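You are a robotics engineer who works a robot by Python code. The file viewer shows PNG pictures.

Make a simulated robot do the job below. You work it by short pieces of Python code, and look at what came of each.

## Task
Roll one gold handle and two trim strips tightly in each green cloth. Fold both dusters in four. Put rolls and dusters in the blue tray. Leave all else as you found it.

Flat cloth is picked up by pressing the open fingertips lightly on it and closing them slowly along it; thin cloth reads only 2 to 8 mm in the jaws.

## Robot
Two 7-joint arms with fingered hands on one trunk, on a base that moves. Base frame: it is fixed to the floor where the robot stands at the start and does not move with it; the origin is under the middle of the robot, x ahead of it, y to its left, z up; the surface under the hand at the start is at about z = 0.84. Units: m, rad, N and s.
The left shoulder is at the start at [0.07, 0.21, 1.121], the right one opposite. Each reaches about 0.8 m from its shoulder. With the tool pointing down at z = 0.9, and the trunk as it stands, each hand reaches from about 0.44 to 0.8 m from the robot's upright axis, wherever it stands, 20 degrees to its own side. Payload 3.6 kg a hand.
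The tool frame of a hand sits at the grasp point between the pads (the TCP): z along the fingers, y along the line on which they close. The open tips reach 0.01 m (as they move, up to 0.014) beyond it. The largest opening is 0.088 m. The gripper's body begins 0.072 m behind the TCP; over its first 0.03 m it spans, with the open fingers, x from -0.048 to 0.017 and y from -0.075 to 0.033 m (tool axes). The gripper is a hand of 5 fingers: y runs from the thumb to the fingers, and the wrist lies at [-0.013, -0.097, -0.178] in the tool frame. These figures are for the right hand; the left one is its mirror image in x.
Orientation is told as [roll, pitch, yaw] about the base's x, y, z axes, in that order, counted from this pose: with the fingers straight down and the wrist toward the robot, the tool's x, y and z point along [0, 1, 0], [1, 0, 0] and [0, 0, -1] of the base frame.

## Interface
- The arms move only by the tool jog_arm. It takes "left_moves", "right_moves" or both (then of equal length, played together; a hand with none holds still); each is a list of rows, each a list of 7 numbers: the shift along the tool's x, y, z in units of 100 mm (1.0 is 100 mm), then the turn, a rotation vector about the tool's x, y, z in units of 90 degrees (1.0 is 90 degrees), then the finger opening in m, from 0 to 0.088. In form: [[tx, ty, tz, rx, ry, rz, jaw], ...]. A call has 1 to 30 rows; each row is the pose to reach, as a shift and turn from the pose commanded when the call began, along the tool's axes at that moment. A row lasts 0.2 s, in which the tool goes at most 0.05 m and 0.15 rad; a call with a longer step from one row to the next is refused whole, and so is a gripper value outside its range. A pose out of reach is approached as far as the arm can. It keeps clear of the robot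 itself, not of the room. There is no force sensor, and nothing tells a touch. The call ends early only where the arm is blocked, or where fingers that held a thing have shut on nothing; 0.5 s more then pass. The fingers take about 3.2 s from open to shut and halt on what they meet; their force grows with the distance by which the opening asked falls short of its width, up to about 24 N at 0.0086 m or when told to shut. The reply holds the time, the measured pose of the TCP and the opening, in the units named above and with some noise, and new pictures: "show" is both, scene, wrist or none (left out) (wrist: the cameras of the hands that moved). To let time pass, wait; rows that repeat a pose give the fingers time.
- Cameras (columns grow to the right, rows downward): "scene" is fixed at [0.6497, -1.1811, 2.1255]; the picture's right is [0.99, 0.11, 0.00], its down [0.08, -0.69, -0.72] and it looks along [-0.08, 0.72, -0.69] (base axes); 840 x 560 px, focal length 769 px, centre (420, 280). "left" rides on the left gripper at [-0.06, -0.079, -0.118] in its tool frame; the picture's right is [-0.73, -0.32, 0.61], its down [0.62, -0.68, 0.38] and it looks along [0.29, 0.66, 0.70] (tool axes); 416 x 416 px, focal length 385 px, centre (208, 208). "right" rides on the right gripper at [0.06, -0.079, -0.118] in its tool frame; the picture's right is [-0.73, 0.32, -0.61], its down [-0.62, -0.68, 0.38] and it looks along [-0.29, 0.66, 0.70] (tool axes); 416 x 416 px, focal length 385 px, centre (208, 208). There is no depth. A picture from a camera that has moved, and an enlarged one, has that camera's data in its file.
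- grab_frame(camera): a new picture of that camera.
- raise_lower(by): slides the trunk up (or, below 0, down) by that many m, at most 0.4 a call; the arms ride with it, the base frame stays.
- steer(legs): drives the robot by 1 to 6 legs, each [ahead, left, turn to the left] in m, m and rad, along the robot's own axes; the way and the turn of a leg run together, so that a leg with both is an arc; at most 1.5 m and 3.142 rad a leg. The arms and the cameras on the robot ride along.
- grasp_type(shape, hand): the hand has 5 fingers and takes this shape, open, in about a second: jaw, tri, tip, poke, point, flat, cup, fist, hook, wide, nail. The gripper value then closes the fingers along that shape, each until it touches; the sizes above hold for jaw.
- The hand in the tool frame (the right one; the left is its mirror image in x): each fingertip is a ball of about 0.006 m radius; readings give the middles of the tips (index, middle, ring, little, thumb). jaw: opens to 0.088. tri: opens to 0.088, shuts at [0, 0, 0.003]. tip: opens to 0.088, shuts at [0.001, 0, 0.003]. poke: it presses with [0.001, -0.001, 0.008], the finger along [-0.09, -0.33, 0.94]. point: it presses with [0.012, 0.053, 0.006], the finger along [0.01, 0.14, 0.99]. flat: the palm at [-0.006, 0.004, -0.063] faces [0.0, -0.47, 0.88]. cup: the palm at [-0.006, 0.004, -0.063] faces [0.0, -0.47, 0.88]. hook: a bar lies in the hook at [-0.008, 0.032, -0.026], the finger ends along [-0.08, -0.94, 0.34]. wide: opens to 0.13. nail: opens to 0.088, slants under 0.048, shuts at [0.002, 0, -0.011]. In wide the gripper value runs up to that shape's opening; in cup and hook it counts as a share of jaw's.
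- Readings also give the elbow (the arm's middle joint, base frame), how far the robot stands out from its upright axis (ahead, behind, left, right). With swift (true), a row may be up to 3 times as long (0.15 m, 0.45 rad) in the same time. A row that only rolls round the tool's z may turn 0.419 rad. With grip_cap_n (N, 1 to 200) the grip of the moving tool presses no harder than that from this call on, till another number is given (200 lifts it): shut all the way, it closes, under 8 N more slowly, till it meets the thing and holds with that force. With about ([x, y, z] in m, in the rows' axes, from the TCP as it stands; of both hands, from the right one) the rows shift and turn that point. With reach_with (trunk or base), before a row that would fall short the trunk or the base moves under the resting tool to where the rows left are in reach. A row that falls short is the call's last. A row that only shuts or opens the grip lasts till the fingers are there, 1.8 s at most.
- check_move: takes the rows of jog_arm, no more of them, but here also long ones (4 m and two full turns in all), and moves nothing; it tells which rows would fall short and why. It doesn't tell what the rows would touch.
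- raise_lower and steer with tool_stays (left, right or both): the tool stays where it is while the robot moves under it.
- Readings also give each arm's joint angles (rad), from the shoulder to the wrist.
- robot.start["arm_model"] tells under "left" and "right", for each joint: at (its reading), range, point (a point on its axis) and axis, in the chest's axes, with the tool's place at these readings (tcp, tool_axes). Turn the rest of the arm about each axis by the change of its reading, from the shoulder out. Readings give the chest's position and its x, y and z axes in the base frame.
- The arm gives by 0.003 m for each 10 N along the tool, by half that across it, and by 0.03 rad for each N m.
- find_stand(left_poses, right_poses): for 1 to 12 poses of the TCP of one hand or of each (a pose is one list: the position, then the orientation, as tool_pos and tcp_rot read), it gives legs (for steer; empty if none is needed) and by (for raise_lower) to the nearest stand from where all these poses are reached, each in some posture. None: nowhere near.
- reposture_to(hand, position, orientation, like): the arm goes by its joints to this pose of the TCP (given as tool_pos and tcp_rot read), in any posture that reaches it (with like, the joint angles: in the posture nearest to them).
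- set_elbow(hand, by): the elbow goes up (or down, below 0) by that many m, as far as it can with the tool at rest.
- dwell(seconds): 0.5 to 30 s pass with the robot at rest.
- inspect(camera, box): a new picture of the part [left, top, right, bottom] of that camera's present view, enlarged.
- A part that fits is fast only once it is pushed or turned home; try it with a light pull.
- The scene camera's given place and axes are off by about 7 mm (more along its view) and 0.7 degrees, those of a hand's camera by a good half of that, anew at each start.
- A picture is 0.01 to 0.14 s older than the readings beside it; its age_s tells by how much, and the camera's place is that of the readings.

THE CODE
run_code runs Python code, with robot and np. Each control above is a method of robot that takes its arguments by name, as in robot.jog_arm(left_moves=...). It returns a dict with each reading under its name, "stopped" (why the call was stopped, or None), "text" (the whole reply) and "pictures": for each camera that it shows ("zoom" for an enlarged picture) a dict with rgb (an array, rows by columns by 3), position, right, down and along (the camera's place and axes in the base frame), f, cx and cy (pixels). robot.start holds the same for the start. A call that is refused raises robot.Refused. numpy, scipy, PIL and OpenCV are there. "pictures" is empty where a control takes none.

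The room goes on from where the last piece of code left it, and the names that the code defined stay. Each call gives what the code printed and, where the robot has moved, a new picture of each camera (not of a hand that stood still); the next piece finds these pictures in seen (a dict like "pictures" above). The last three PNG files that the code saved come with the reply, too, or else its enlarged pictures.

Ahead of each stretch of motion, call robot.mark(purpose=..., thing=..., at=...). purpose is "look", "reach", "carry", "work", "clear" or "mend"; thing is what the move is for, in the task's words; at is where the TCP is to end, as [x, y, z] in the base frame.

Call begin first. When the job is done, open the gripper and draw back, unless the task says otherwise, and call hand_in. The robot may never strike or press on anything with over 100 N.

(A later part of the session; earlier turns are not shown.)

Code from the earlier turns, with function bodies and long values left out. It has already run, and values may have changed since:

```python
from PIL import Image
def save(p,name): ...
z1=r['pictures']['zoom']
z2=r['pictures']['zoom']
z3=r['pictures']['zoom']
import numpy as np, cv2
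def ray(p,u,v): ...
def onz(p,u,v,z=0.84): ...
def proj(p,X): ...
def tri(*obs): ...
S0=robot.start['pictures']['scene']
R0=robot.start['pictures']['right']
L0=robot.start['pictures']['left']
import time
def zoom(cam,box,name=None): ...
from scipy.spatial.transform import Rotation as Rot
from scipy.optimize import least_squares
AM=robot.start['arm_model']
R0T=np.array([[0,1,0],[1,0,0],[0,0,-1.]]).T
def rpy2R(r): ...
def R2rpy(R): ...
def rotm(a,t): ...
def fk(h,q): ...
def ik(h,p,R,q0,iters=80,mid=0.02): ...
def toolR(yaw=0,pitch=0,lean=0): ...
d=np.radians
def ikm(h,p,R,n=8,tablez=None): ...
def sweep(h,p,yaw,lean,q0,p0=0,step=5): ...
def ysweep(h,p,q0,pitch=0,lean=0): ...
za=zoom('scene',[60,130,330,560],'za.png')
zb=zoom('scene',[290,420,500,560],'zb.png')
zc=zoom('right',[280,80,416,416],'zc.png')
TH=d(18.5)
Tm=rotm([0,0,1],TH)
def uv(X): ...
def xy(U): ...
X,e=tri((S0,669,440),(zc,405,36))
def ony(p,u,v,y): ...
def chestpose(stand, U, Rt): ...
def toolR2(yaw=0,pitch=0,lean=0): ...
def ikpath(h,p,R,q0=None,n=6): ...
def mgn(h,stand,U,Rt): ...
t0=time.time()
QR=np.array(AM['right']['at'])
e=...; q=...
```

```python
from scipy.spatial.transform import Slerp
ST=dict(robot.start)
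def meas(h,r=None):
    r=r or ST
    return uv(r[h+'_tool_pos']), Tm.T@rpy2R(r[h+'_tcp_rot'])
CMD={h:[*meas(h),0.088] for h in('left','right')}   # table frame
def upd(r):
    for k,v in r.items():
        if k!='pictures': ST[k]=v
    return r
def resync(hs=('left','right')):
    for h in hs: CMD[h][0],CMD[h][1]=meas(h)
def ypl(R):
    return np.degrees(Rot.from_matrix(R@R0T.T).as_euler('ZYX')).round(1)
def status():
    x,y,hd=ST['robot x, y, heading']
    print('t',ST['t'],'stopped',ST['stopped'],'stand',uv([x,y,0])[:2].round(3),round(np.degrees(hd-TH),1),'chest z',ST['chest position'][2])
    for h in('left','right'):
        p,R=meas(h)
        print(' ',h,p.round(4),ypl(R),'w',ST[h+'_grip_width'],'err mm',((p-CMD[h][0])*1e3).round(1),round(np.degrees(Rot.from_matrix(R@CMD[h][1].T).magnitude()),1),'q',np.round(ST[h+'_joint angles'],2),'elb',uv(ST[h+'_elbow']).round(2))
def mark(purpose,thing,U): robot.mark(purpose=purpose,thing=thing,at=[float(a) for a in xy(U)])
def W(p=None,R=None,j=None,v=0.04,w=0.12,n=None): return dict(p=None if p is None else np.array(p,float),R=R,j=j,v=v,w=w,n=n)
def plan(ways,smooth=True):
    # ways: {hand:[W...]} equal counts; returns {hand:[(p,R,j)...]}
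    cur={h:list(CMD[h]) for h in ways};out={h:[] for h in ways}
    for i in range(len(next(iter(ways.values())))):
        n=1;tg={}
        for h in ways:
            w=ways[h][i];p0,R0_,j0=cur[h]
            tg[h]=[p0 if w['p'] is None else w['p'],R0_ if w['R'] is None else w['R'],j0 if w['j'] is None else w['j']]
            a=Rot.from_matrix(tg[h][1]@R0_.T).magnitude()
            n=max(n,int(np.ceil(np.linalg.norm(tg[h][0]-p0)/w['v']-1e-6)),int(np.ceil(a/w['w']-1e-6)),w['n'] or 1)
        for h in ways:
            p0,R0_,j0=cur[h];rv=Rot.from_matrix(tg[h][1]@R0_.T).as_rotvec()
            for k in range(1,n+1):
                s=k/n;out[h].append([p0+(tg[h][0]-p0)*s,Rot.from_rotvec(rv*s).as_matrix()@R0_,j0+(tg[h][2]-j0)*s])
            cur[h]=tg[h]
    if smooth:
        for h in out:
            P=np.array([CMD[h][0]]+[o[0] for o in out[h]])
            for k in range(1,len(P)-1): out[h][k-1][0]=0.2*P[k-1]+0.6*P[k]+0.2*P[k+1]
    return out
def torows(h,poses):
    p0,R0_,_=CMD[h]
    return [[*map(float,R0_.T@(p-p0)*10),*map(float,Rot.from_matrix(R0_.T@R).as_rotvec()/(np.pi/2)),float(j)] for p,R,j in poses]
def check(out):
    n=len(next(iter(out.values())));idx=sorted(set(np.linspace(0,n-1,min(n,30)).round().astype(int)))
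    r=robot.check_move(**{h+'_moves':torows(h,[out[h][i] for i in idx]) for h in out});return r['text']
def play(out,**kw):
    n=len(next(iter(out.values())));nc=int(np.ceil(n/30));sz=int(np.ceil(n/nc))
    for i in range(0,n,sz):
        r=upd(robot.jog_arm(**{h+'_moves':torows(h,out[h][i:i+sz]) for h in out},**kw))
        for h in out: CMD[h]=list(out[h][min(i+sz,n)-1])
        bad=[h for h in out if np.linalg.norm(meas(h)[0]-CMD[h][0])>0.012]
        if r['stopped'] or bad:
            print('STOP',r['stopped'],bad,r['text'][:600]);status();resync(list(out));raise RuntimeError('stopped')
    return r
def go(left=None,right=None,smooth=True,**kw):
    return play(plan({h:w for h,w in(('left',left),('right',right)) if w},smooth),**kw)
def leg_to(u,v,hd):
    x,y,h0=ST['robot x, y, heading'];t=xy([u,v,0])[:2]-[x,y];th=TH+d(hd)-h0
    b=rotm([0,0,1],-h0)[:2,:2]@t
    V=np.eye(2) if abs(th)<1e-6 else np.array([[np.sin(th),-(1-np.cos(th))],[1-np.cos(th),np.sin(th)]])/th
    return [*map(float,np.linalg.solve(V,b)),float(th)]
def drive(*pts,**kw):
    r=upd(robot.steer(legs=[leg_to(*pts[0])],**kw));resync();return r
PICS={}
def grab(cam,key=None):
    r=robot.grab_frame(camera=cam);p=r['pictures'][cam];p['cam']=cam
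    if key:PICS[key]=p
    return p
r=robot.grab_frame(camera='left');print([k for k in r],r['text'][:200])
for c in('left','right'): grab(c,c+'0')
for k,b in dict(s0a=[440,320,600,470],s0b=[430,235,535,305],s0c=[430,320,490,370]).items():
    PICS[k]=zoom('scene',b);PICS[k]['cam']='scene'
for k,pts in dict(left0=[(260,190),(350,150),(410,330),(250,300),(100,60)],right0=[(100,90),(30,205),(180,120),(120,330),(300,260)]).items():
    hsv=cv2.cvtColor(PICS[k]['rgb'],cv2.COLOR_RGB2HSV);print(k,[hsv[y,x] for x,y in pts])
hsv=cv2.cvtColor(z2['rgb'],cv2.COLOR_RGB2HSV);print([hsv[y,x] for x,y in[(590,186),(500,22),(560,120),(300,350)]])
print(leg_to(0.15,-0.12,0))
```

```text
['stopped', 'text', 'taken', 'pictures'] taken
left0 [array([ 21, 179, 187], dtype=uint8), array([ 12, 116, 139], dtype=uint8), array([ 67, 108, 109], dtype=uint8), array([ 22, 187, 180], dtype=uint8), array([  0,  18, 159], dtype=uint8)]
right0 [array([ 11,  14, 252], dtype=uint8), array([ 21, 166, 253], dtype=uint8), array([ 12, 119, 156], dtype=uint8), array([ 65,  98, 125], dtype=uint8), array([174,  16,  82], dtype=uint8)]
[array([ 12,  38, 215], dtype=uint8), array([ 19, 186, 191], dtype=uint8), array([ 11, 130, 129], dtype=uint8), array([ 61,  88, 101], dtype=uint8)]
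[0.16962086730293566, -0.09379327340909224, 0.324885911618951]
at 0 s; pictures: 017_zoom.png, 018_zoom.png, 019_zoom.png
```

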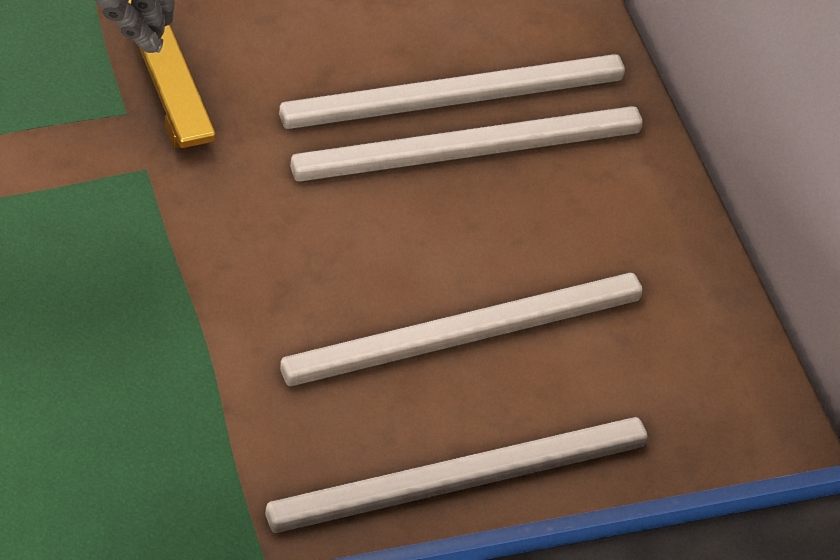

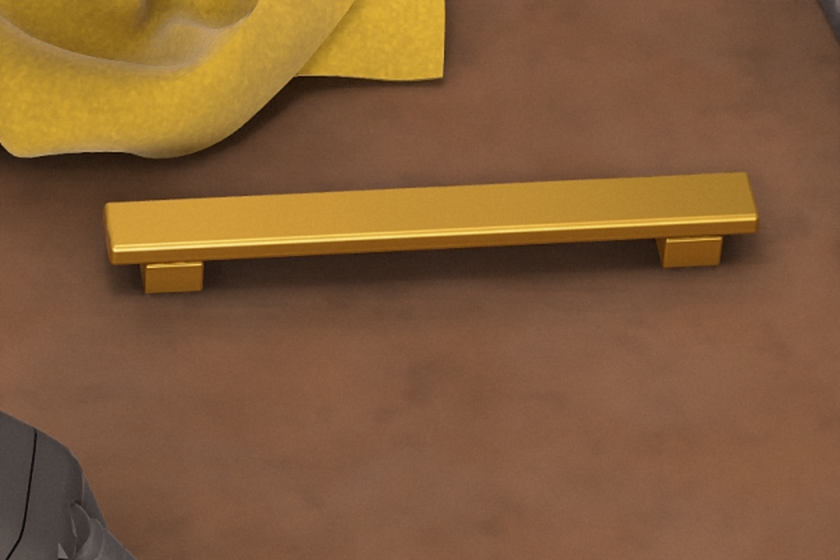

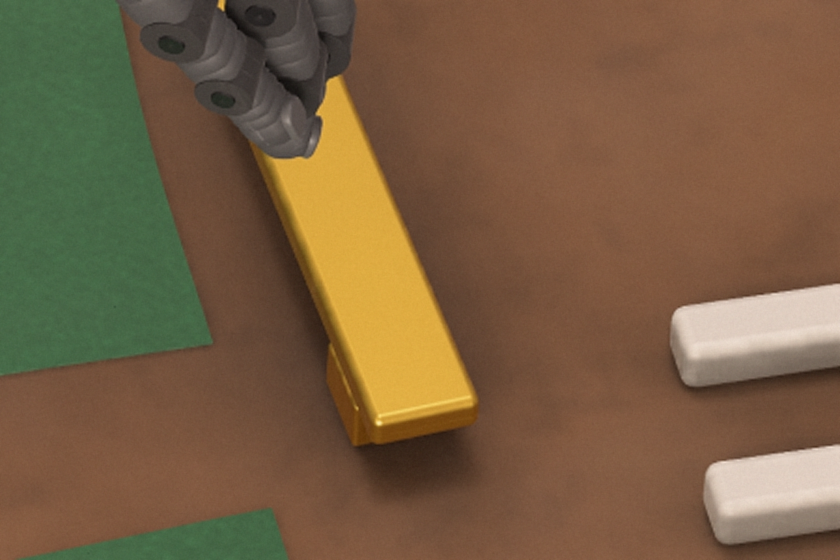

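```python
mark('reach','trim strips and gold handle',[0.70,-0.25,1.0])
r=drive((0.15,-0.12,0));status()
for c in('left','right'): grab(c,c+'1')
```

```text
t 2.3 stopped None stand [ 0.15  -0.117] 0.1 chest z 1.1208
  left [0.6705 0.1113 0.979 ] [0.1 0.1 0. ] w 0.0877 err mm [0. 0. 0.] 0.0 q [ 1.88  1.08 -1.81  2.08  1.14 -1.19  1.1 ] elb [0.38 0.35 1.17]
  right [ 0.7039 -0.2471  1.0051] [ 0.2  0.1 -0.1] w 0.0877 err mm [0. 0. 0.] 0.0 q [ 1.98  0.72 -1.88  1.91 -1.91  1.2  -1.86] elb [ 0.45 -0.51  1.21]
at 2 s; pictures: scene, right, left
```

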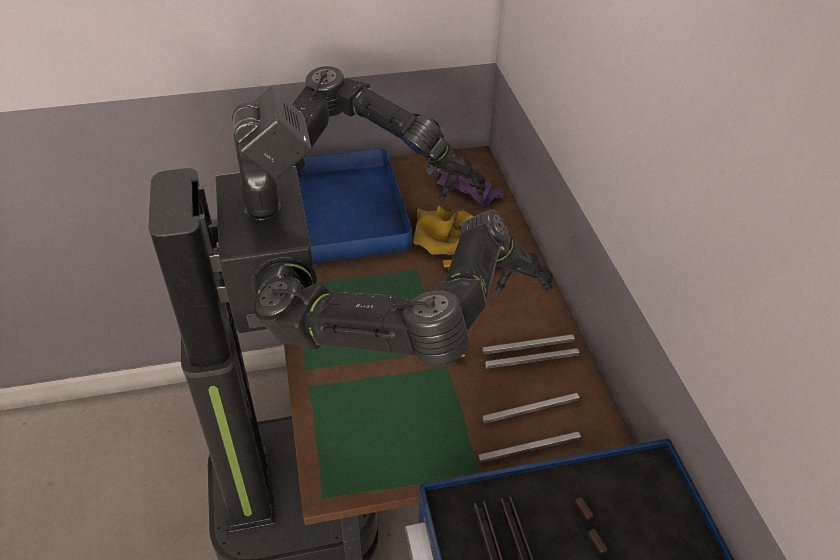

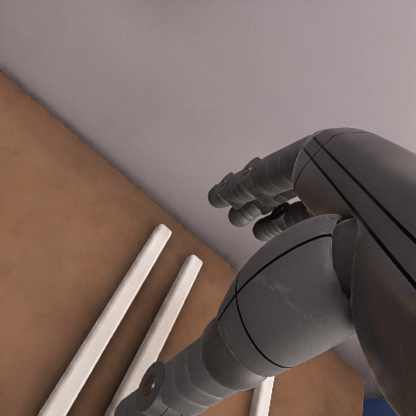

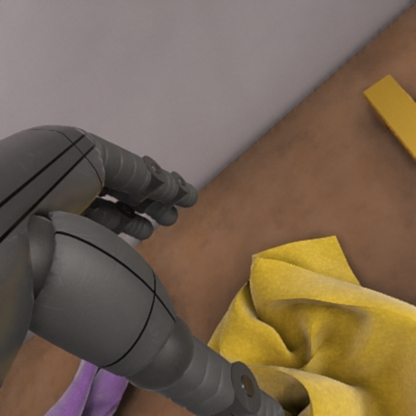

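```python
def chestT():
    A=np.array(ST['chest axes']).T   # columns = chest axes in base
    return uv(ST['chest position']), Tm.T@A
def ikT(h,U,Rt,q0=None):
    c,A=chestT();return ikpath(h,A.T@(np.array(U)-c),A.T@Rt,np.array(ST[h+'_joint angles']) if q0 is None else q0)
def fkT(h,q):
    c,A=chestT();x,R,P,_=fk(h,q);return c+A@x,A@R,c+P@A.T
print(fkT('right',ST['right_joint angles'])[0],meas('right')[0])
q0=np.array(ST['right_joint angles'])
qg,e,mg,P=ikT('right',[0.728,-0.288,0.95],toolR2(88,0,0),QR);print(qg,e,mg)
for s in np.linspace(0,1,11):
    x,R,P=fkT('right',q0+(qg-q0)*s);print(round(s,1),x.round(3),'tip',(x+R@[0,0.06,0.01]).round(3),'elbow',P[3].round(2),'wrist',P[5].round(2))
print(ikT('left',[0.70,0.0,0.93],toolR2(-98,0,0))[:3])
print(check(plan({'left':[W([0.70,0.0,0.93],toolR2(-98,0,0),0.05),W([0.70,0.0,0.853])]})))
```

```text
[ 0.7004 -0.2474  1.006 ] [ 0.7039 -0.2471  1.0051]
[ 1.5857  0.7172 -1.5746  1.2481  2.1441 -1.2491 -1.0938] 3.5908574014111324e-05 0.16466056526362927
0.0 [ 0.7   -0.247  1.006] tip [ 0.76  -0.247  0.996] elbow [ 0.45 -0.51  1.21] wrist [ 0.6  -0.26  1.18]
0.1 [ 0.669 -0.177  1.008] tip [ 0.724 -0.172  0.983] elbow [ 0.46 -0.51  1.2 ] wrist [ 0.62 -0.27  1.18]
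0.2 [ 0.664 -0.119  1.056] tip [ 0.711 -0.108  1.02 ] elbow [ 0.46 -0.51  1.2 ] wrist [ 0.64 -0.28  1.18]
0.3 [ 0.695 -0.095  1.124] tip [ 0.735 -0.076  1.082] elbow [ 0.46 -0.51  1.19] wrist [ 0.65 -0.29  1.18]
0.4 [ 0.756 -0.115  1.18 ] tip [ 0.79  -0.088  1.136] elbow [ 0.46 -0.51  1.18] wrist [ 0.67 -0.3   1.17]
0.5 [ 0.827 -0.171  1.196] tip [ 0.855 -0.138  1.153] elbow [ 0.47 -0.51  1.17] wrist [ 0.68 -0.31  1.17]
0.6 [ 0.88  -0.242  1.161] tip [ 0.904 -0.202  1.121] elbow [ 0.47 -0.51  1.16] wrist [ 0.69 -0.32  1.16]
0.7 [ 0.895 -0.299  1.09 ] tip [ 0.913 -0.255  1.053] elbow [ 0.47 -0.51  1.15] wrist [ 0.71 -0.34  1.16]
0.8 [ 0.865 -0.325  1.011] tip [ 0.878 -0.275  0.979] elbow [ 0.47 -0.51  1.14] wrist [ 0.72 -0.35  1.15]
0.9 [ 0.802 -0.317  0.957] tip [ 0.81  -0.261  0.934] elbow [ 0.47 -0.51  1.13] wrist [ 0.73 -0.37  1.14]
1.0 [ 0.728 -0.288  0.95 ] tip [ 0.73  -0.228  0.94 ] elbow [ 0.47 -0.51  1.12] wrist [ 0.74 -0.39  1.13]
(array([ 1.5503,  0.6505, -1.5807,  1.3333,  2.1385, -1.2346, -1.1375]), np.float64(3.2693069617961786e-05), np.float64(0.17915790661716247))
every row is in reach
left fingertips at the last pose, as now bent (base frame): [[0.668, 0.172, 0.852], [0.682, 0.174, 0.851], [0.695, 0.176, 0.854], [0.708, 0.181, 0.87], [0.655, 0.271, 0.853]]
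at 2 s; pictures: scene
```

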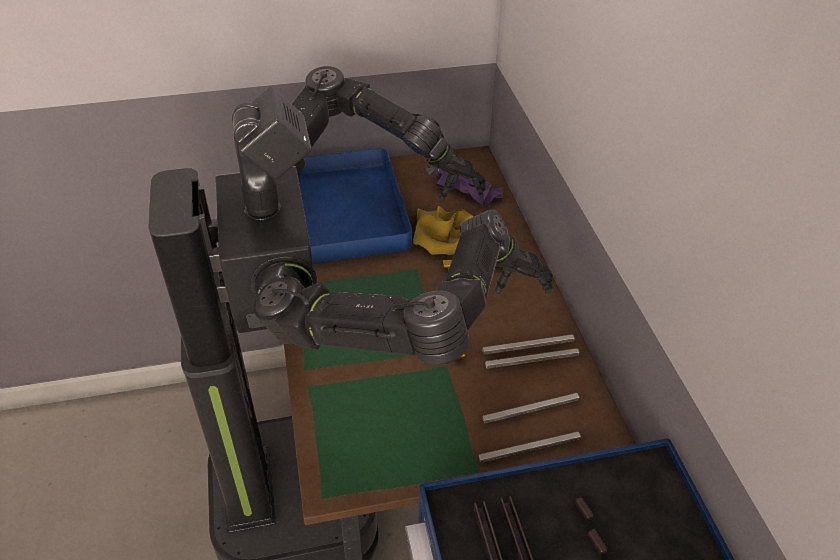

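```python
def flipq(q):
    q=np.array(q);q[4]+=np.pi;q[5]*=-1;q[6]+=np.pi;return q
for A_,RA in [([0.59,-0.22,1.05],toolR2(0,0,0)),([0.59,-0.20,1.05],toolR2(20,0,25)),([0.59,-0.18,1.05],toolR2(35,-20,20)),([0.59,-0.16,1.05],toolR2(45,-30,10))]:
  qa,e,mg,P=ikT('right',A_,RA);print('A',A_,qa.round(2),round(e,4),round(mg,2))
  for B_,RB in [(A_,RA),([0.59,-0.2,1.03],toolR2(60,-20,10)),([0.59,-0.25,1.02],toolR2(75,0,0))]:
    qb,e,mg,P=ikT('right',B_,RB,flipq(qa))
    X=[fkT('right',qa+(qb-qa)*s) for s in np.linspace(0,1,21)]
    a,b=np.array(A_),np.array(B_)
    dev=max(np.linalg.norm(x-(a+(b-a)*np.clip((x-a)@(b-a)/max((b-a)@(b-a),1e-9),0,1))) for x,_,_ in X)
    print('    B',qb.round(2),round(mg,2),'dev',round(dev,3),'umax',round(max(x[0] for x,_,_ in X),3),'vmax',round(max(x[1] for x,_,_ in X),3),'zmin',round(min(x[2] for x,_,_ in X),3))
```

```text
A [0.59, -0.22, 1.05] [ 2.36  0.7  -2.02  2.26 -1.72  1.23 -1.58] 0.0 0.19
    B [ 2.37  0.69 -2.03  2.26  1.43 -1.22  1.57] 0.19 dev 0.219 umax 0.642 vmax -0.044 zmin 1.043
    B [ 1.64  1.11 -1.52  2.16  1.88 -0.66 -0.06] 0.36 dev 0.21 umax 0.663 vmax -0.071 zmin 1.03
    B [ 1.87  1.03 -1.67  2.03  1.99 -1.03 -0.36] 0.39 dev 0.222 umax 0.712 vmax -0.067 zmin 1.02
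A [0.59, -0.2, 1.05] [ 1.95  1.02 -1.7   2.22 -1.59  0.9  -2.05] 0.0 0.3
    B [ 1.92  1.02 -1.67  2.21  1.55 -0.91  1.09] 0.3 dev 0.193 umax 0.675 vmax -0.115 zmin 1.05
    B [ 1.63  1.11 -1.5   2.16  1.87 -0.66 -0.06] 0.36 dev 0.179 umax 0.686 vmax -0.123 zmin 1.03
    B [ 1.78  1.03 -1.57  2.03  1.95 -1.07 -0.34] 0.34 dev 0.214 umax 0.733 vmax -0.121 zmin 1.02
A [0.59, -0.18, 1.05] [ 1.85  1.09 -1.7   2.31 -1.85  0.59 -2.23] 0.0 0.2
    B [ 1.77  1.09 -1.6   2.31  1.3  -0.63  0.89] 0.2 dev 0.153 umax 0.649 vmax -0.124 zmin 1.05
    B [ 1.63  1.11 -1.5   2.16  1.87 -0.66 -0.06] 0.36 dev 0.159 umax 0.691 vmax -0.13 zmin 1.03
    B [ 1.79  1.03 -1.57  2.03  1.95 -1.07 -0.34] 0.35 dev 0.204 umax 0.735 vmax -0.129 zmin 1.02
A [0.59, -0.16, 1.05] [ 1.79  1.07 -1.69  2.36 -2.18  0.5  -2.17] 0.0 0.15
    B [ 1.73  1.07 -1.63  2.36  0.98 -0.53  0.94] 0.15 dev 0.133 umax 0.626 vmax -0.111 zmin 1.05
    B [ 1.63  1.11 -1.5   2.16  1.87 -0.66 -0.06] 0.36 dev 0.151 umax 0.69 vmax -0.12 zmin 1.03
    B [ 1.83  1.03 -1.63  2.03  1.97 -1.04 -0.35] 0.37 dev 0.2 umax 0.735 vmax -0.118 zmin 1.02
at 2 s; pictures: none, as the robot has not moved
```

```python
def repost(h,U,Rt,like):
    r=upd(robot.reposture_to(hand=h,position=[float(a) for a in xy(U)],orientation=[float(a) for a in R2rpy(Tm@Rt)],like=[float(a) for a in like]))
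    CMD[h][0]=np.array(U,float);CMD[h][1]=Rt;return r
mark('reach','trim strips',[0.728,-0.288,0.92])
go(right=[W([0.59,-0.20,1.05],toolR2(20,0,25),0.078)])
qb=ikT('right',[0.59,-0.21,1.03],toolR2(60,-20,10),flipq(ST['right_joint angles']))[0]
repost('right',[0.59,-0.21,1.03],toolR2(60,-20,10),qb);status()
out=plan({'left':[W([0.70,0.0,0.925],toolR2(-98,0,0),0.05)],'right':[W([0.726,-0.288,0.915],toolR2(88,0,0),0.078)]})
t=check(out);print(t[:200])
if 'every row' in t:
    play(out);status()
    for c in('left','right'): grab(c,c+'2')
```

```text
t 8.3 stopped None stand [ 0.15  -0.117] 0.1 chest z 1.1218
  left [0.6709 0.1108 0.9787] [0.1 0.1 0. ] w 0.0877 err mm [ 0.5 -0.5 -0.3] 0.0 q [ 1.87  1.08 -1.81  2.08  1.14 -1.19  1.1 ] elb [0.38 0.35 1.17]
  right [ 0.5898 -0.21    1.0303] [ 59.9 -20.1  10.1] w 0.0778 err mm [-0.2 -0.   0.3] 0.2 q [ 1.55  1.14 -1.41  2.17  1.87 -0.7  -0.08] elb [ 0.38 -0.6   1.12]
every row is in reach
left fingertips at the last pose, as now bent (base frame): [[0.667, 0.172, 0.924], [0.681, 0.174, 0.923], [0.695, 0.176, 0.926], [0.708, 0.181, 0.942], [0.654, 0.271, 0.925]]
ri
t 12.6 stopped None stand [ 0.15  -0.117] 0.1 chest z 1.1209
  left [ 0.6998 -0.001   0.9253] [-98.1  -0.1   0. ] w 0.0512 err mm [-0.2 -1.   0.3] 0.1 q [ 1.54  0.66 -1.58  1.36  2.13 -1.22 -1.13] elb [0.48 0.26 1.11]
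  right [ 0.7261 -0.2882  0.9154] [88.   0.  -0.1] w 0.0778 err mm [ 0.1 -0.2  0.4] 0.1 q [ 1.45  0.74 -1.45  1.29  2.03 -1.24 -1.08] elb [ 0.47 -0.51  1.1 ]
at 13 s; pictures: scene, right, left
```

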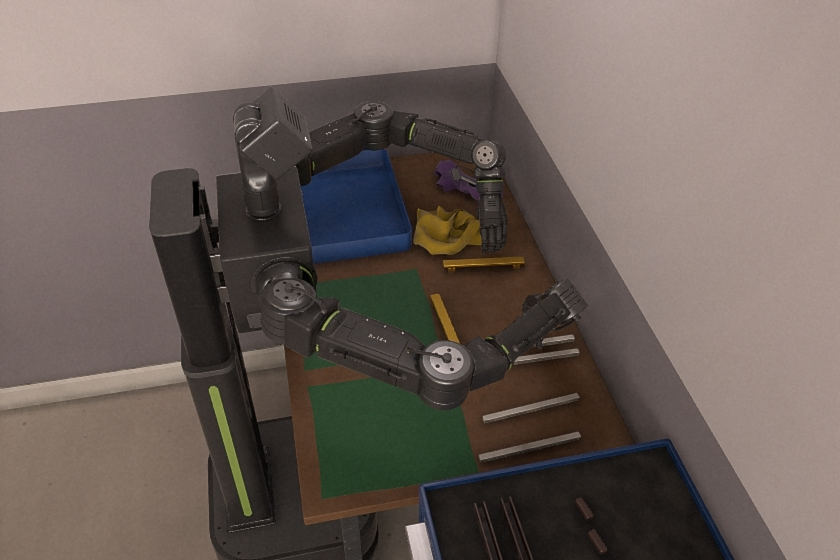

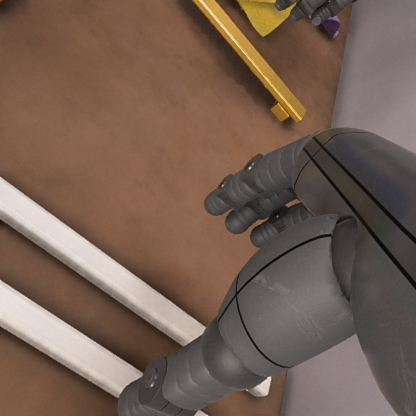

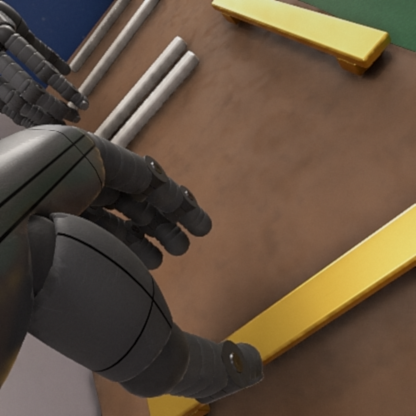

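```python
OFF={c:np.zeros(6) for c in('scene','left','right')}
def camT(p,off=None,cam=None):
    off=OFF[cam or p['cam']] if off is None else off
    A=np.array([p['right'],p['down'],p['along']]).T
    U_,_,Vt=np.linalg.svd(A);A=Tm.T@(U_@Vt)
    return uv(p['position'])+A@off[:3], A@Rot.from_rotvec(off[3:]).as_matrix()
def prj(p,X,off=None):
    o,A=camT(p,off);c=(np.atleast_2d(X)-o)@A
    return np.c_[p['cx']+p['f']*c[:,0]/c[:,2],p['cy']+p['f']*c[:,1]/c[:,2]]
def rayT(p,a,b):
    o,A=camT(p);dd=A@np.array([(a-p['cx'])/p['f'],(b-p['cy'])/p['f'],1]);return o,dd/np.linalg.norm(dd)
Z0=0.84
def at(p,a,b,z=None):
    o,dd=rayT(p,a,b);z=Z0 if z is None else z;return o+dd*(z-o[2])/dd[2]
def triT(*obs):
    A=np.zeros((3,3));b=np.zeros(3);rs=[rayT(*o) for o in obs]
    for o,dd in rs: M=np.eye(3)-np.outer(dd,dd);A+=M;b+=M@o
    X=np.linalg.solve(A,b);return X,[round(float(np.linalg.norm(np.cross(X-o,dd))),4) for o,dd in rs]
SG=np.array([[a,b,c] for a in(-1,1) for b in(-1,1) for c in(-1,1)],float)
def boxv(c,sz,r=0.001):
    h=np.array(sz)/2
    return np.vstack([SG*(h-r*(1-np.eye(3)[k])) for k in range(3)])+c
def parts(kind,pose,D,z0):
    if kind=='s': B=[boxv([0,0,D[2]/2],D[:3],0.0012)]
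    else:
        L,w,H,t,fx=D[3:8]
        B=[boxv([0,0,H-t/2],[L,w,t])]+[boxv([s*fx,0,(H-t)/2],[0.018,w,H-t],0.0005) for s in(-1,1)]
    R=rotm([0,0,1],pose[2]);return [b@R.T+[pose[0],pose[1],z0] for b in B]
def sdist(pts,V):
    H=V[cv2.convexHull(V.astype(np.float32),returnPoints=False)[:,0]]
    E=np.roll(H,-1,0)-H;N=np.c_[E[:,1],-E[:,0]];N/=np.linalg.norm(N,axis=1)[:,None]+1e-12
    if ((H.mean(0)-H)*N).sum()>0:N=-N
    return ((pts[:,None,:]-H[None])*N[None]).sum(2).max(1)
def contour(p,kind):
    hsv=cv2.cvtColor(cv2.GaussianBlur(p['rgb'],(3,3),0.6),cv2.COLOR_RGB2HSV).astype(int);Hh,S_,V_=hsv[...,0],hsv[...,1],hsv[...,2]
    m=((S_<70)&(V_>95)) if kind=='s' else ((Hh>=16)&(Hh<35)&(S_>60)&(V_>70))|((S_>175)&(Hh>=10)&(Hh<35))
    bg=(((Hh<16)&(Hh>3)&(S_>75)&(S_<170))|((Hh>45)&(Hh<90)&(S_>50)))&~m
    m=cv2.morphologyEx(m.astype(np.uint8),cv2.MORPH_OPEN,np.ones((3,3)))
    cs,_=cv2.findContours(m,cv2.RETR_EXTERNAL,cv2.CHAIN_APPROX_NONE)
    fr=cv2.blur(bg.astype(np.float32),(7,7));P=np.vstack([c[:,0] for c in cs if len(c)>20]+[np.zeros((0,2),int)])
    h_,w_=m.shape;ok=(fr[P[:,1],P[:,0]]>0.28)&(P.min(1)>3)&(P[:,0]<w_-4)&(P[:,1]<h_-4)
    return P[ok]+0.5
OBJ=dict(s1=('s',[0.727,-0.269,d(-1.5)]),s2=('s',[0.722,-0.309,d(-2.2)]),s3=('s',[0.675,-0.432,d(3.8)]),s4=('s',[0.644,-0.52,d(2.2)]),h1=('h',[0.701,0.001,d(-8.3)]),h2=('h',[0.565,-0.183,d(92)]))
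DIM=np.array([0.205,0.014,0.012,0.198,0.022,0.021,0.008,0.078])
def assign(keys,objs,tol):
    D=[]
    for k in keys:
        p=PICS[k]
        for kind in'sh':
            P=contour(p,kind);names=[n for n in objs if OBJ[n][0]==kind]
            if not len(P) or not names:continue
            o,A=camT(p);ds=[]
            for n in names:
                B=parts(kind,OBJ[n][1],DIM,Z0);dep=(np.vstack(B)-o)@A[:,2]
                ds.append(np.min([sdist(P,prj(p,b)) for b in B],0)*dep.mean()/p['f'] if dep.min()>0.03 else np.full(len(P),9.))
            ds=np.abs(ds);i=ds.argmin(0)
            for j,n in enumerate(names):
                Q=P[(i==j)&(ds[j]<tol)]
                if len(Q)>15:D.append((k,n,Q[::max(1,len(Q)//120)]))
    return D
def adjust(keys,objs,tol,cams=True):
    global Z0,DIM
    Dt=assign(keys,objs,tol);cs=list(OFF)
    x0=np.r_[np.concatenate([OBJ[n][1] for n in objs]),np.concatenate([OFF[c] for c in cs]),DIM,Z0];no=3*len(objs)
    D0=np.array([0.205,0.014,0.012,0.198,0.022,0.021,0.008,0.078])
    def res(x,det=False):
        if not cams:x=np.r_[x,x0[no:]]
        out=[]
        for k,n,Q in Dt:
            p=PICS[k];i=objs.index(n);off=x[no+6*cs.index(p['cam']):][:6]
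            r=np.min([sdist(Q,prj(p,b,off)) for b in parts(OBJ[n][0],x[3*i:3*i+3],x[no+18:no+26],x[-1])],0)+0.5
            out.append(r*(0.5 if p['cam']=='scene' else 1))
        if det:return out
        sg=np.r_[[0.007]*3,[0.012]*3,[0.003]*3,[0.006]*3,[0.003]*3,[0.006]*3]
        return np.r_[np.concatenate(out)*0.3,x[no:no+18]/sg*0.5,(x[no+18:no+26]-D0)/0.005*0.3,(x[-1]-0.84)/0.005*0.3]
    s=least_squares(res,x0 if cams else x0[:no],loss='soft_l1',f_scale=0.4,x_scale=0.01,max_nfev=25);x=s.x
    for i,n in enumerate(objs):OBJ[n]=(OBJ[n][0],x[3*i:3*i+3])
    if cams:
        for i,c in enumerate(cs):OFF[c]=x[no+6*i:no+6*i+6]
        DIM=x[no+18:no+26];Z0=x[-1]
    return [(k,n,len(Q),round(float(np.median(np.abs(r))),1)) for (k,n,Q),r in zip(Dt,res(x,True))]
OFF['scene'][0]=0.013
keys=['left0','right0','left1','right1','left2','right2','s0a','s0b','s0c']
t0=time.time()
for tol in(0.012,0.005,0.003): rep=adjust(keys,list(OBJ),tol)
print(time.time()-t0,rep)
print(OFF,DIM,Z0)
for n in OBJ:print(n,OBJ[n][1][:2],np.degrees(OBJ[n][1][2]).round(1))
```

```text
9.175841331481934 [('left0', 'h1', 157, 0.9), ('right0', 's1', 158, 0.3), ('right0', 's2', 156, 0.3), ('right0', 's3', 235, 0.3), ('right0', 'h2', 166, 0.4), ('left1', 'h1', 116, 0.3), ('right1', 's1', 127, 0.3), ('right1', 's2', 239, 0.2), ('right1', 's3', 57, 0.3), ('left2', 's2', 111, 0.3), ('left2', 's3', 85, 0.2), ('left2', 'h1', 173, 0.3), ('left2', 'h2', 124, 0.5), ('right2', 's1', 144, 0.2), ('right2', 's2', 127, 0.2), ('right2', 'h1', 128, 0.4), ('s0a', 's1', 144, 0.1), ('s0a', 's2', 122, 0.1), ('s0a', 's3', 136, 0.2), ('s0a', 's4', 140, 0.1), ('s0a', 'h2', 239, 0.2), ('s0b', 'h1', 123, 0.3), ('s0c', 's1', 175, 0.3), ('s0c', 's2', 154, 0.3), ('s0c', 'h2', 125, 0.6)]
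{'scene': array([ 0.0009, -0.0082, -0.0121, -0.0047,  0.009 ,  0.0042]), 'left': array([ 0.0026, -0.0005,  0.0015,  0.0036, -0.0024, -0.0029]), 'right': array([ 0.0011, -0.0007,  0.0003,  0.0002,  0.0028, -0.005 ])} [0.2104 0.0143 0.0104 0.2006 0.022  0.0198 0.0087 0.0806] 0.8389059927245583
s1 [ 0.731  -0.2727] -1.6
s2 [ 0.7262 -0.3134] -2.0
s3 [ 0.6808 -0.4403] 3.8
s4 [ 0.6482 -0.5307] 2.4
h1 [ 0.704  -0.0011] -8.2
h2 [ 0.5642 -0.1862] 92.9
at 13 s; pictures: none, as the robot has not moved
```

```python
print(ST['left_grip_width'],ST['left_fingertips']);print(ST['right_grip_width'],ST['right_fingertips'])
def tips(h):
    p,R=meas(h);return p+np.array(ST[h+'_fingertips'])@R.T
print(tips('left'),tips('right'))
for n,pts,p in [('A',[(146,273),(424,232),(487,443),(174,498)],z2),('B',[(118,70),(364,38),(412,202),(139,240)],z2),
 ('table',[(139,540),(104,290)],z2),('tablefar',[(497,23),(760,555)],z1),('table',[(121,147),(162,555)],z3)]:
    p['cam']='scene';print(n,[at(p,*q)[:2].round(3) for q in pts])
print(at(PICS['right0'],62,264),at(PICS['left0'],401,334))
```

```text
0.0512 [[-0.0045, 0.0313, 0.0038], [0.0085, 0.032, 0.0035], [0.0221, 0.0312, 0.0006], [0.0357, 0.0332, -0.01], [0.0, -0.032, 0.0026]]
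0.0778 [[0.0055, 0.0452, 0.0025], [-0.009, 0.0449, 0.0034], [-0.0232, 0.047, -0.0007], [-0.0361, 0.0453, -0.0141], [0.0005, -0.046, 0.0028]]
[[ 0.691  -0.0314  0.9216]
 [ 0.7038 -0.0339  0.9219]
 [ 0.7173 -0.035   0.9248]
 [ 0.7305 -0.0389  0.9354]
 [ 0.7043  0.0307  0.9226]] [[ 0.7222 -0.2428  0.9129]
 [ 0.7366 -0.2436  0.912 ]
 [ 0.7509 -0.242   0.9161]
 [ 0.7637 -0.2442  0.9296]
 [ 0.724  -0.3341  0.9126]]
A [array([ 0.236, -0.281]), array([ 0.538, -0.29 ]), array([ 0.534, -0.559]), array([ 0.231, -0.553])]
B [array([0.238, 0.035]), array([0.541, 0.027]), array([ 0.536, -0.245]), array([ 0.234, -0.234])]
table [array([ 0.194, -0.588]), array([ 0.19 , -0.294])]
tablefar [array([0.867, 0.505]), array([ 0.863, -0.079])]
table [array([0.204, 0.515]), array([0.196, 0.032])]
[ 0.5384 -0.2877  0.8389] [0.5409 0.0262 0.8389]
at 13 s; pictures: none, as the robot has not moved
```

```python
mark('reach','trim strips and gold handle',[0.7286,-0.293,0.849])
go(left=[W([0.704,-0.0011,0.875],toolR2(-98.2),0.046,v=0.025),W([0.704,-0.0011,0.856],v=0.012)],
   right=[W([0.7286,-0.293,0.872],toolR2(88.2),0.074,v=0.025),W([0.7286,-0.293,0.8492],v=0.012)])
go(left=[W(j=0.03,n=3),W(j=0.0,n=1),W(n=1)],right=[W(j=0.04,n=3),W(j=0.0,n=1),W(n=1)],grip_cap_n=14)
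status();print(tips('left'),tips('right'))
```

```text
STOP stopped in row 4 (right hand): the held thing left the tool; the commanded pose is now the measured one [] t: 19.4
left_tool_pos: [0.6675, 0.2223, 0.856]
left_tcp_rot: [0.0, -0.002, -1.389]
left_grip_width: 0.0217
left_shape: jaw
left_fingertips: [[-0.0043, 0.0173, 0.0029], [0.0083, 0.0162, 0.0033], [0.023, 0.016, 0.0], [0.0359, 0.0143, -0.0101], [-0.0012, -0.0134, 0.0014]]
left_joint angles: [1.429, 0.627, -1.618, 1.29, 2.108, -1.133, -1.23]
left_elbow: [0.379, 0.389, 1.083]
right_tool_pos: [0.7837, -0.0467, 0.8498]
right_tcp_rot: [0.002, -0.002, 1.859]
right_grip_width: 0.0257
right_shape: jaw
right_fingertips: [[0.0046, 0.0204, 0.0025], [-0.0091, 0.0213, 0.0033], [-0.0232, 0.0205, -0.0002], [-0.
t 19.4 stopped stopped in row 4 (right hand): the held thing left the tool; the commanded pose is now the measured one stand [ 0.15  -0.117] 0.1 chest z 1.1216
  left [ 0.7035 -0.001   0.856 ] [-98.1  -0.1   0. ] w 0.0217 err mm [-0.5  0.1  0. ] 0.2 q [ 1.43  0.63 -1.62  1.29  2.11 -1.13 -1.23] elb [0.48 0.25 1.08]
  right [ 0.7284 -0.293   0.8498] [88.  -0.1  0.1] w 0.0257 err mm [-0.2  0.   0.6] 0.2 q [ 1.32  0.71 -1.45  1.21  2.   -1.17 -1.19] elb [ 0.47 -0.51  1.06]
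Traceback (most recent call last):
  File "code20", line 5, in <module>
    go(left=[W(j=0.03,n=3),W(j=0.0,n=1),W(n=1)],right=[W(j=0.04,n=3),W(j=0.0,n=1),W(n=1)],grip_cap_n=14)
    ~~^^^^^^^^^^^^^^^^^^^^^^^^^^^^^^^^^^^^^^^^^^^^^^^^^^^^^^^^^^^^^^^^^^^^^^^^^^^^^^^^^^^^^^^^^^^^^^^^^^
  File "code13", line 60, in go
    return play(plan({h:w for h,w in(('left',left),('right',right)) if w},smooth),**kw)
  File "code13", line 57, in play
    print('STOP',r['stopped'],bad,r['text'][:600]);status();resync(list(out));raise RuntimeError('stopped')
                                                                              ^^^^^^^^^^^^^^^^^^^^^^^^^^^^^
RuntimeError: stopped
at 19 s; pictures: scene, right, left
```

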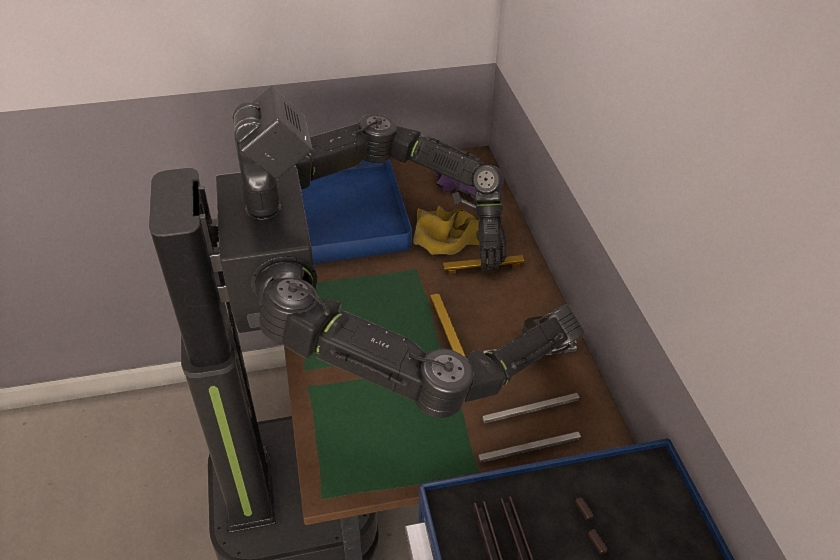

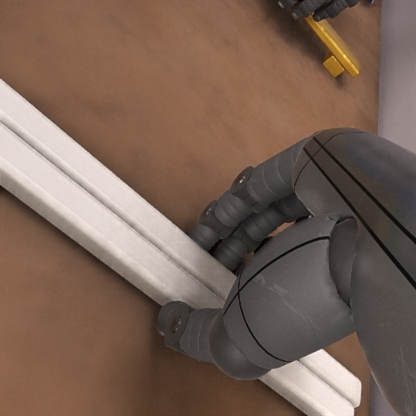

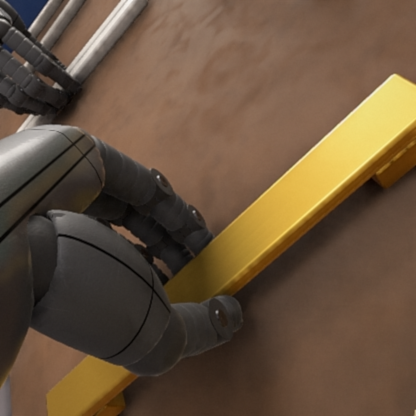

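```python
CMD['left'][2]=0.0;CMD['right'][2]=0.0
mark('carry','trim strips and gold handle',[0.70,-0.15,0.92])
go(left=[W(CMD['left'][0]+[0,0,0.025],v=0.009),W([0.70,0.03,0.93],toolR2(-80),v=0.025)],right=[W(CMD['right'][0]+[0,0,0.025],v=0.009),W([0.72,-0.27,0.905],toolR2(72),v=0.025)])
status()
```

```text
t 21.3 stopped None stand [ 0.15  -0.117] 0.1 chest z 1.1221
  left [0.6999 0.0298 0.93  ] [-80.2   0.1   0. ] w 0.0214 err mm [-0.1 -0.2  0. ] 0.2 q [ 1.59  0.81 -1.63  1.52  2.04 -1.04 -0.83] elb [0.45 0.29 1.12]
  right [ 0.7198 -0.2698  0.9048] [72.  -0.1 -0. ] w 0.026 err mm [-0.2  0.2 -0.2] 0.1 q [ 1.42  0.8  -1.47  1.49  1.86 -1.03 -0.68] elb [ 0.45 -0.53  1.09]
at 21 s; pictures: scene, right, left
```

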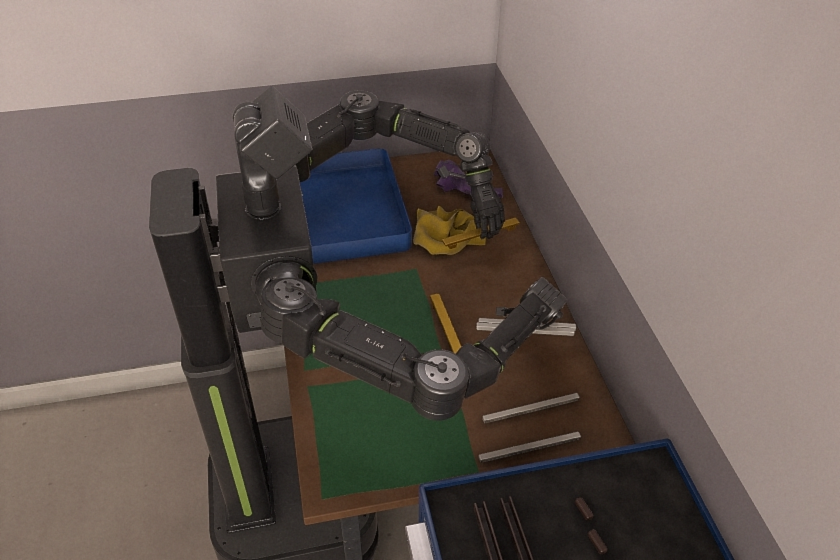

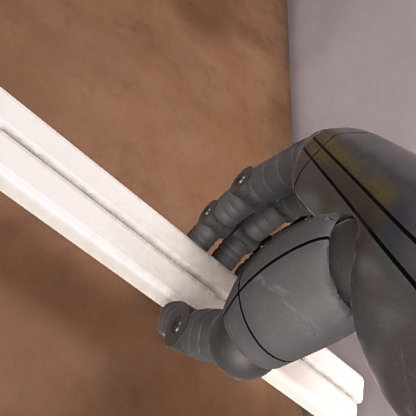

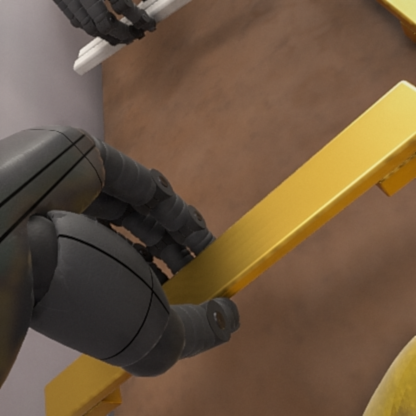

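```python
mark('carry','trim strips',[0.355,-0.103,0.875])
drive((-0.19,-0.103,-1.3))
go(left=[W([0.36,0.135,0.955],toolR2(-15),v=0.03)],right=[W([0.355,-0.103,0.878],toolR2(-1.3),v=0.03)])
status()
for c in('left','right'): grab(c,c+'3')
za=zoom('scene',[280,250,470,390],'za.png');za['cam']='scene'
```

```text
t 37.1 stopped None stand [-0.188 -0.104] -1.1 chest z 1.122
  left [0.3597 0.135  0.9544] [-15.   -0.3  -0.1] w 0.0205 err mm [-0.3  0.  -0.6] 0.3 q [ 1.82  1.12 -1.84  1.93  1.25 -0.96  0.7 ] elb [0.04 0.36 1.15]
  right [ 0.3555 -0.1022  0.8779] [-1.1  0.  -0.2] w 0.0257 err mm [ 0.5  0.8 -0.1] 0.3 q [ 1.55  0.31 -1.75  1.71  0.87 -1.33  1.55] elb [ 0.17 -0.39  1.11]
at 37 s; pictures: scene, right, left, za.png
```

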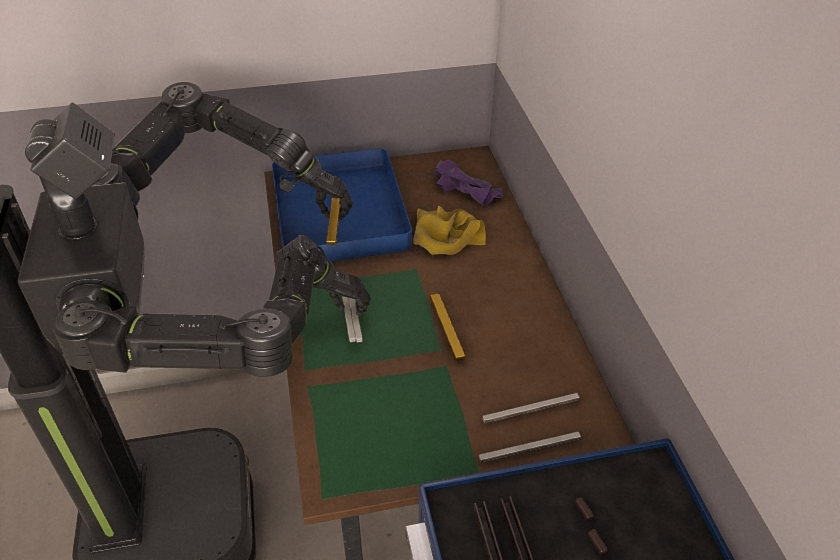

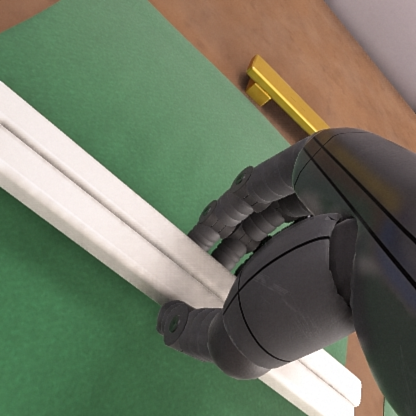

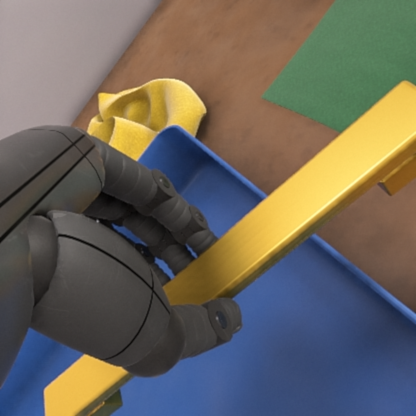

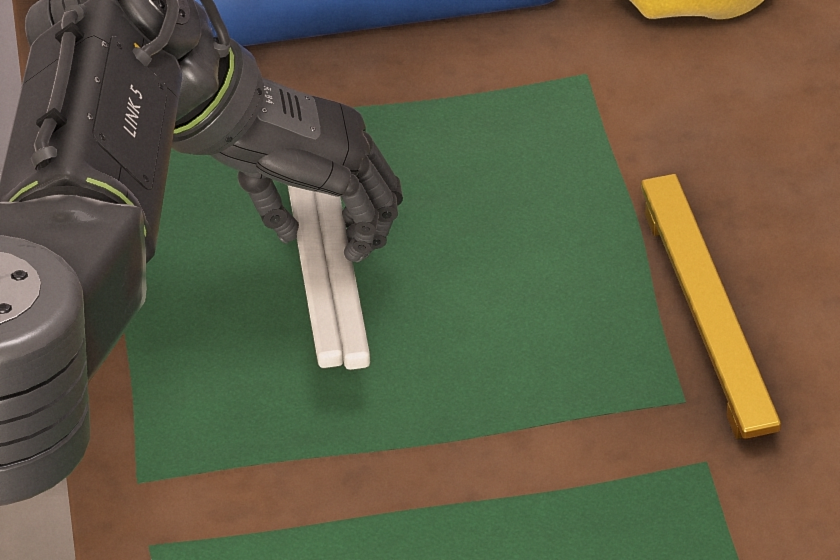

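```python
go(right=[W([0.355,-0.103,0.858],v=0.012),W([0.355,-0.103,0.8518],v=0.004)])
mark('clear','trim strips',[0.28,-0.28,0.91])
go(right=[W(j=0.044,n=1)])
go(right=[W([0.355,-0.103,0.882],v=0.015),W([0.28,-0.28,0.91],j=0.05,v=0.04)])
mark('carry','gold handle',[0.355,-0.103,0.868])
go(left=[W([0.356,-0.04,0.935],toolR2(-5),v=0.04),W([0.355,-0.103,0.895],toolR2(-1.3),v=0.025)])
status()
grab('left','left4')
za=zoom('scene',[315,275,405,355],'za.png');za['cam']='scene'
```

```text
t 47.8 stopped None stand [-0.188 -0.104] -1.1 chest z 1.1218
  left [ 0.3551 -0.1034  0.8947] [-1.5 -0.1  0.2] w 0.0198 err mm [ 0.1 -0.4 -0.3] 0.3 q [ 1.71  0.37 -1.89  1.78  0.96 -1.23  1.59] elb [0.18 0.18 1.16]
  right [ 0.2798 -0.2811  0.9101] [-1.1  0.  -0.1] w 0.049 err mm [-0.2 -1.1  0.1] 0.2 q [ 1.88  0.92 -2.04  2.26  0.9  -1.18  1.53] elb [ 0.07 -0.55  1.17]
at 48 s; pictures: scene, right, left, za.png
```

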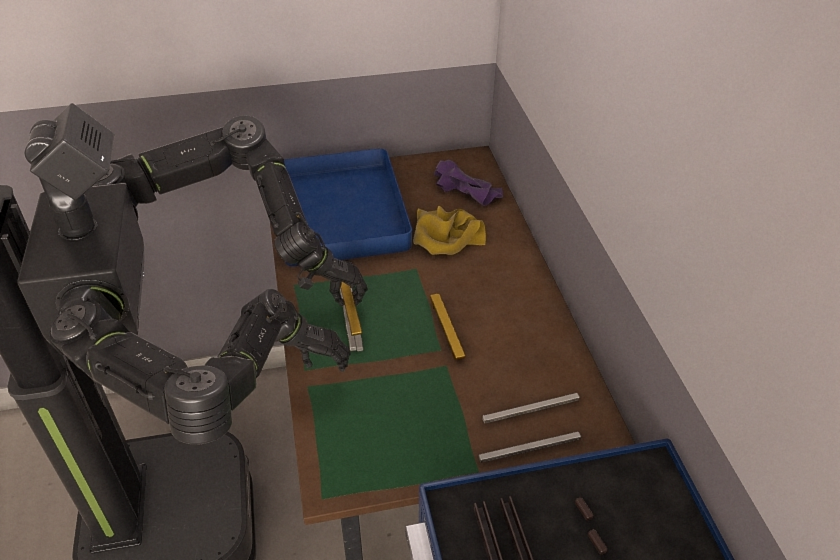

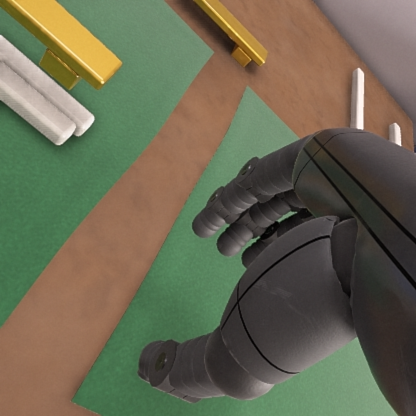

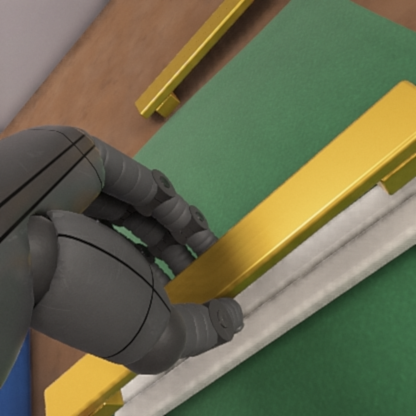

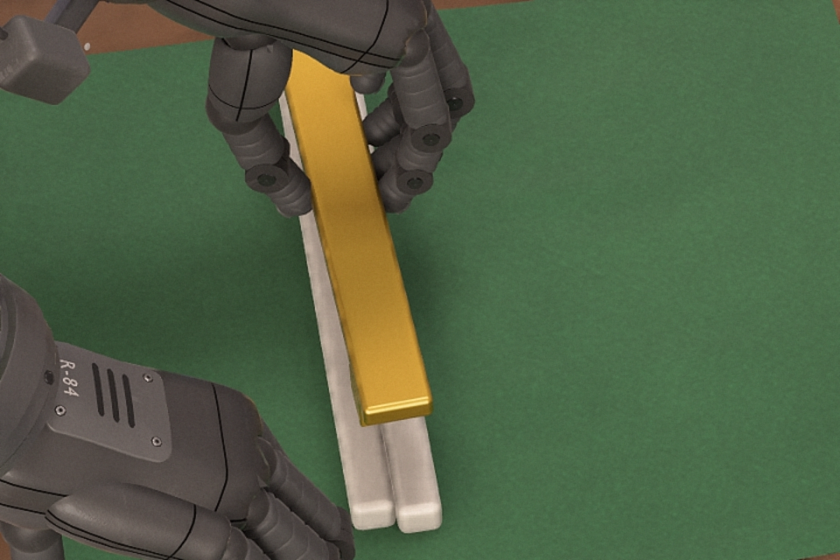

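```python
pr=grab('right','right4');pl=PICS['left4']
print('strips end',triT((za,397,507),(pr,76,124)),at(za,397,507,0.851),at(pr,76,124,0.851))
print('handle end',triT((za,397,405),(pr,112,70)))
print('handle corners',triT((za,361,410),(pr,99,82)),triT((za,431,400),(pr,122,61)))
print('dir handle',at(za,321,70,0.898),at(za,397,405,0.898))
def overlay(p,polys,name,scale=2):
    im=cv2.resize(p['rgb'],None,fx=scale,fy=scale,interpolation=cv2.INTER_CUBIC).copy()
    for V,col in polys:
        H=cv2.convexHull((prj(p,V)*scale).astype(np.float32)).astype(np.int32);cv2.polylines(im,[H],True,col,1,cv2.LINE_AA)
    Image.fromarray(im).save(name)
hp=meas('left')[0]
polys=[(b,(255,0,0)) for s in(-1,1) for b in parts('s',[0.3555+s*0.0071,-0.103,d(88.7)],DIM,Z0+0.0015)]+[(b,(0,0,255)) for b in parts('h',[hp[0]+0.001,hp[1],d(88.7)],DIM,hp[2]-0.017)]
overlay(pl,polys,'ov.png',1.5)
```

```text
strips end (array([ 0.3539, -0.2038,  0.8502]), [0.0004, 0.0004]) [ 0.3535 -0.2049  0.851 ] [ 0.3537 -0.2036  0.851 ]
handle end (array([ 0.3564, -0.2027,  0.896 ]), [0.0001, 0.0001])
handle corners (array([ 0.345 , -0.2022,  0.8953]), [0.0003, 0.0003]) (array([ 0.367 , -0.2028,  0.8958]), [0.0, 0.0])
dir handle [ 0.3554 -0.0523  0.898 ] [ 0.3561 -0.2047  0.898 ]
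at 48 s; pictures: ov.png
```

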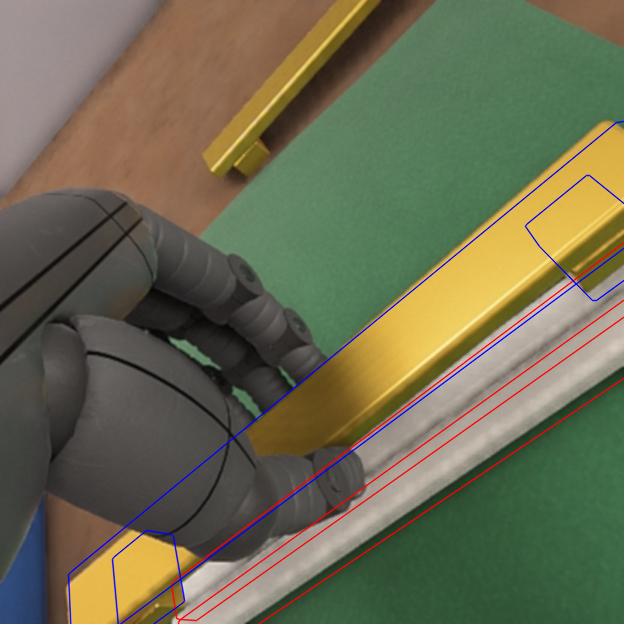

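```python
go(left=[W([0.3552,-0.1005,0.875],toolR2(-2.6),v=0.01),W([0.3552,-0.1005,0.868],v=0.004)])
mark('clear','gold handle',[0.27,-0.01,0.89])
go(left=[W(j=0.044,n=1)])
go(left=[W([0.355,-0.1005,0.90],v=0.015),W([0.33,-0.05,0.905],toolR2(-1.3),j=0.045,v=0.03),W([0.266,-0.007,0.872],v=0.03)])
mark('reach','green cloth',[0.264,-0.195,0.872])
go(right=[W([0.262,-0.197,0.872],j=0.045,v=0.03)])
status()
za=zoom('scene',[285,265,405,375],'za.png');za['cam']='scene'
```

```text
t 55.0 stopped None stand [-0.188 -0.104] -1.1 chest z 1.1209
  left [ 0.2664 -0.007   0.8722] [-1.3 -0.1  0.1] w 0.044 err mm [ 0.4 -0.   0.2] 0.2 q [ 1.78  0.7  -2.06  2.26  0.78 -1.26  1.78] elb [0.13 0.28 1.16]
  right [ 0.2625 -0.1966  0.8716] [-1.1  0.  -0.1] w 0.045 err mm [ 0.5  0.4 -0.4] 0.2 q [ 1.8   0.6  -2.07  2.23  0.81 -1.26  1.84] elb [ 0.13 -0.47  1.17]
at 55 s; pictures: scene, right, left, za.png
```

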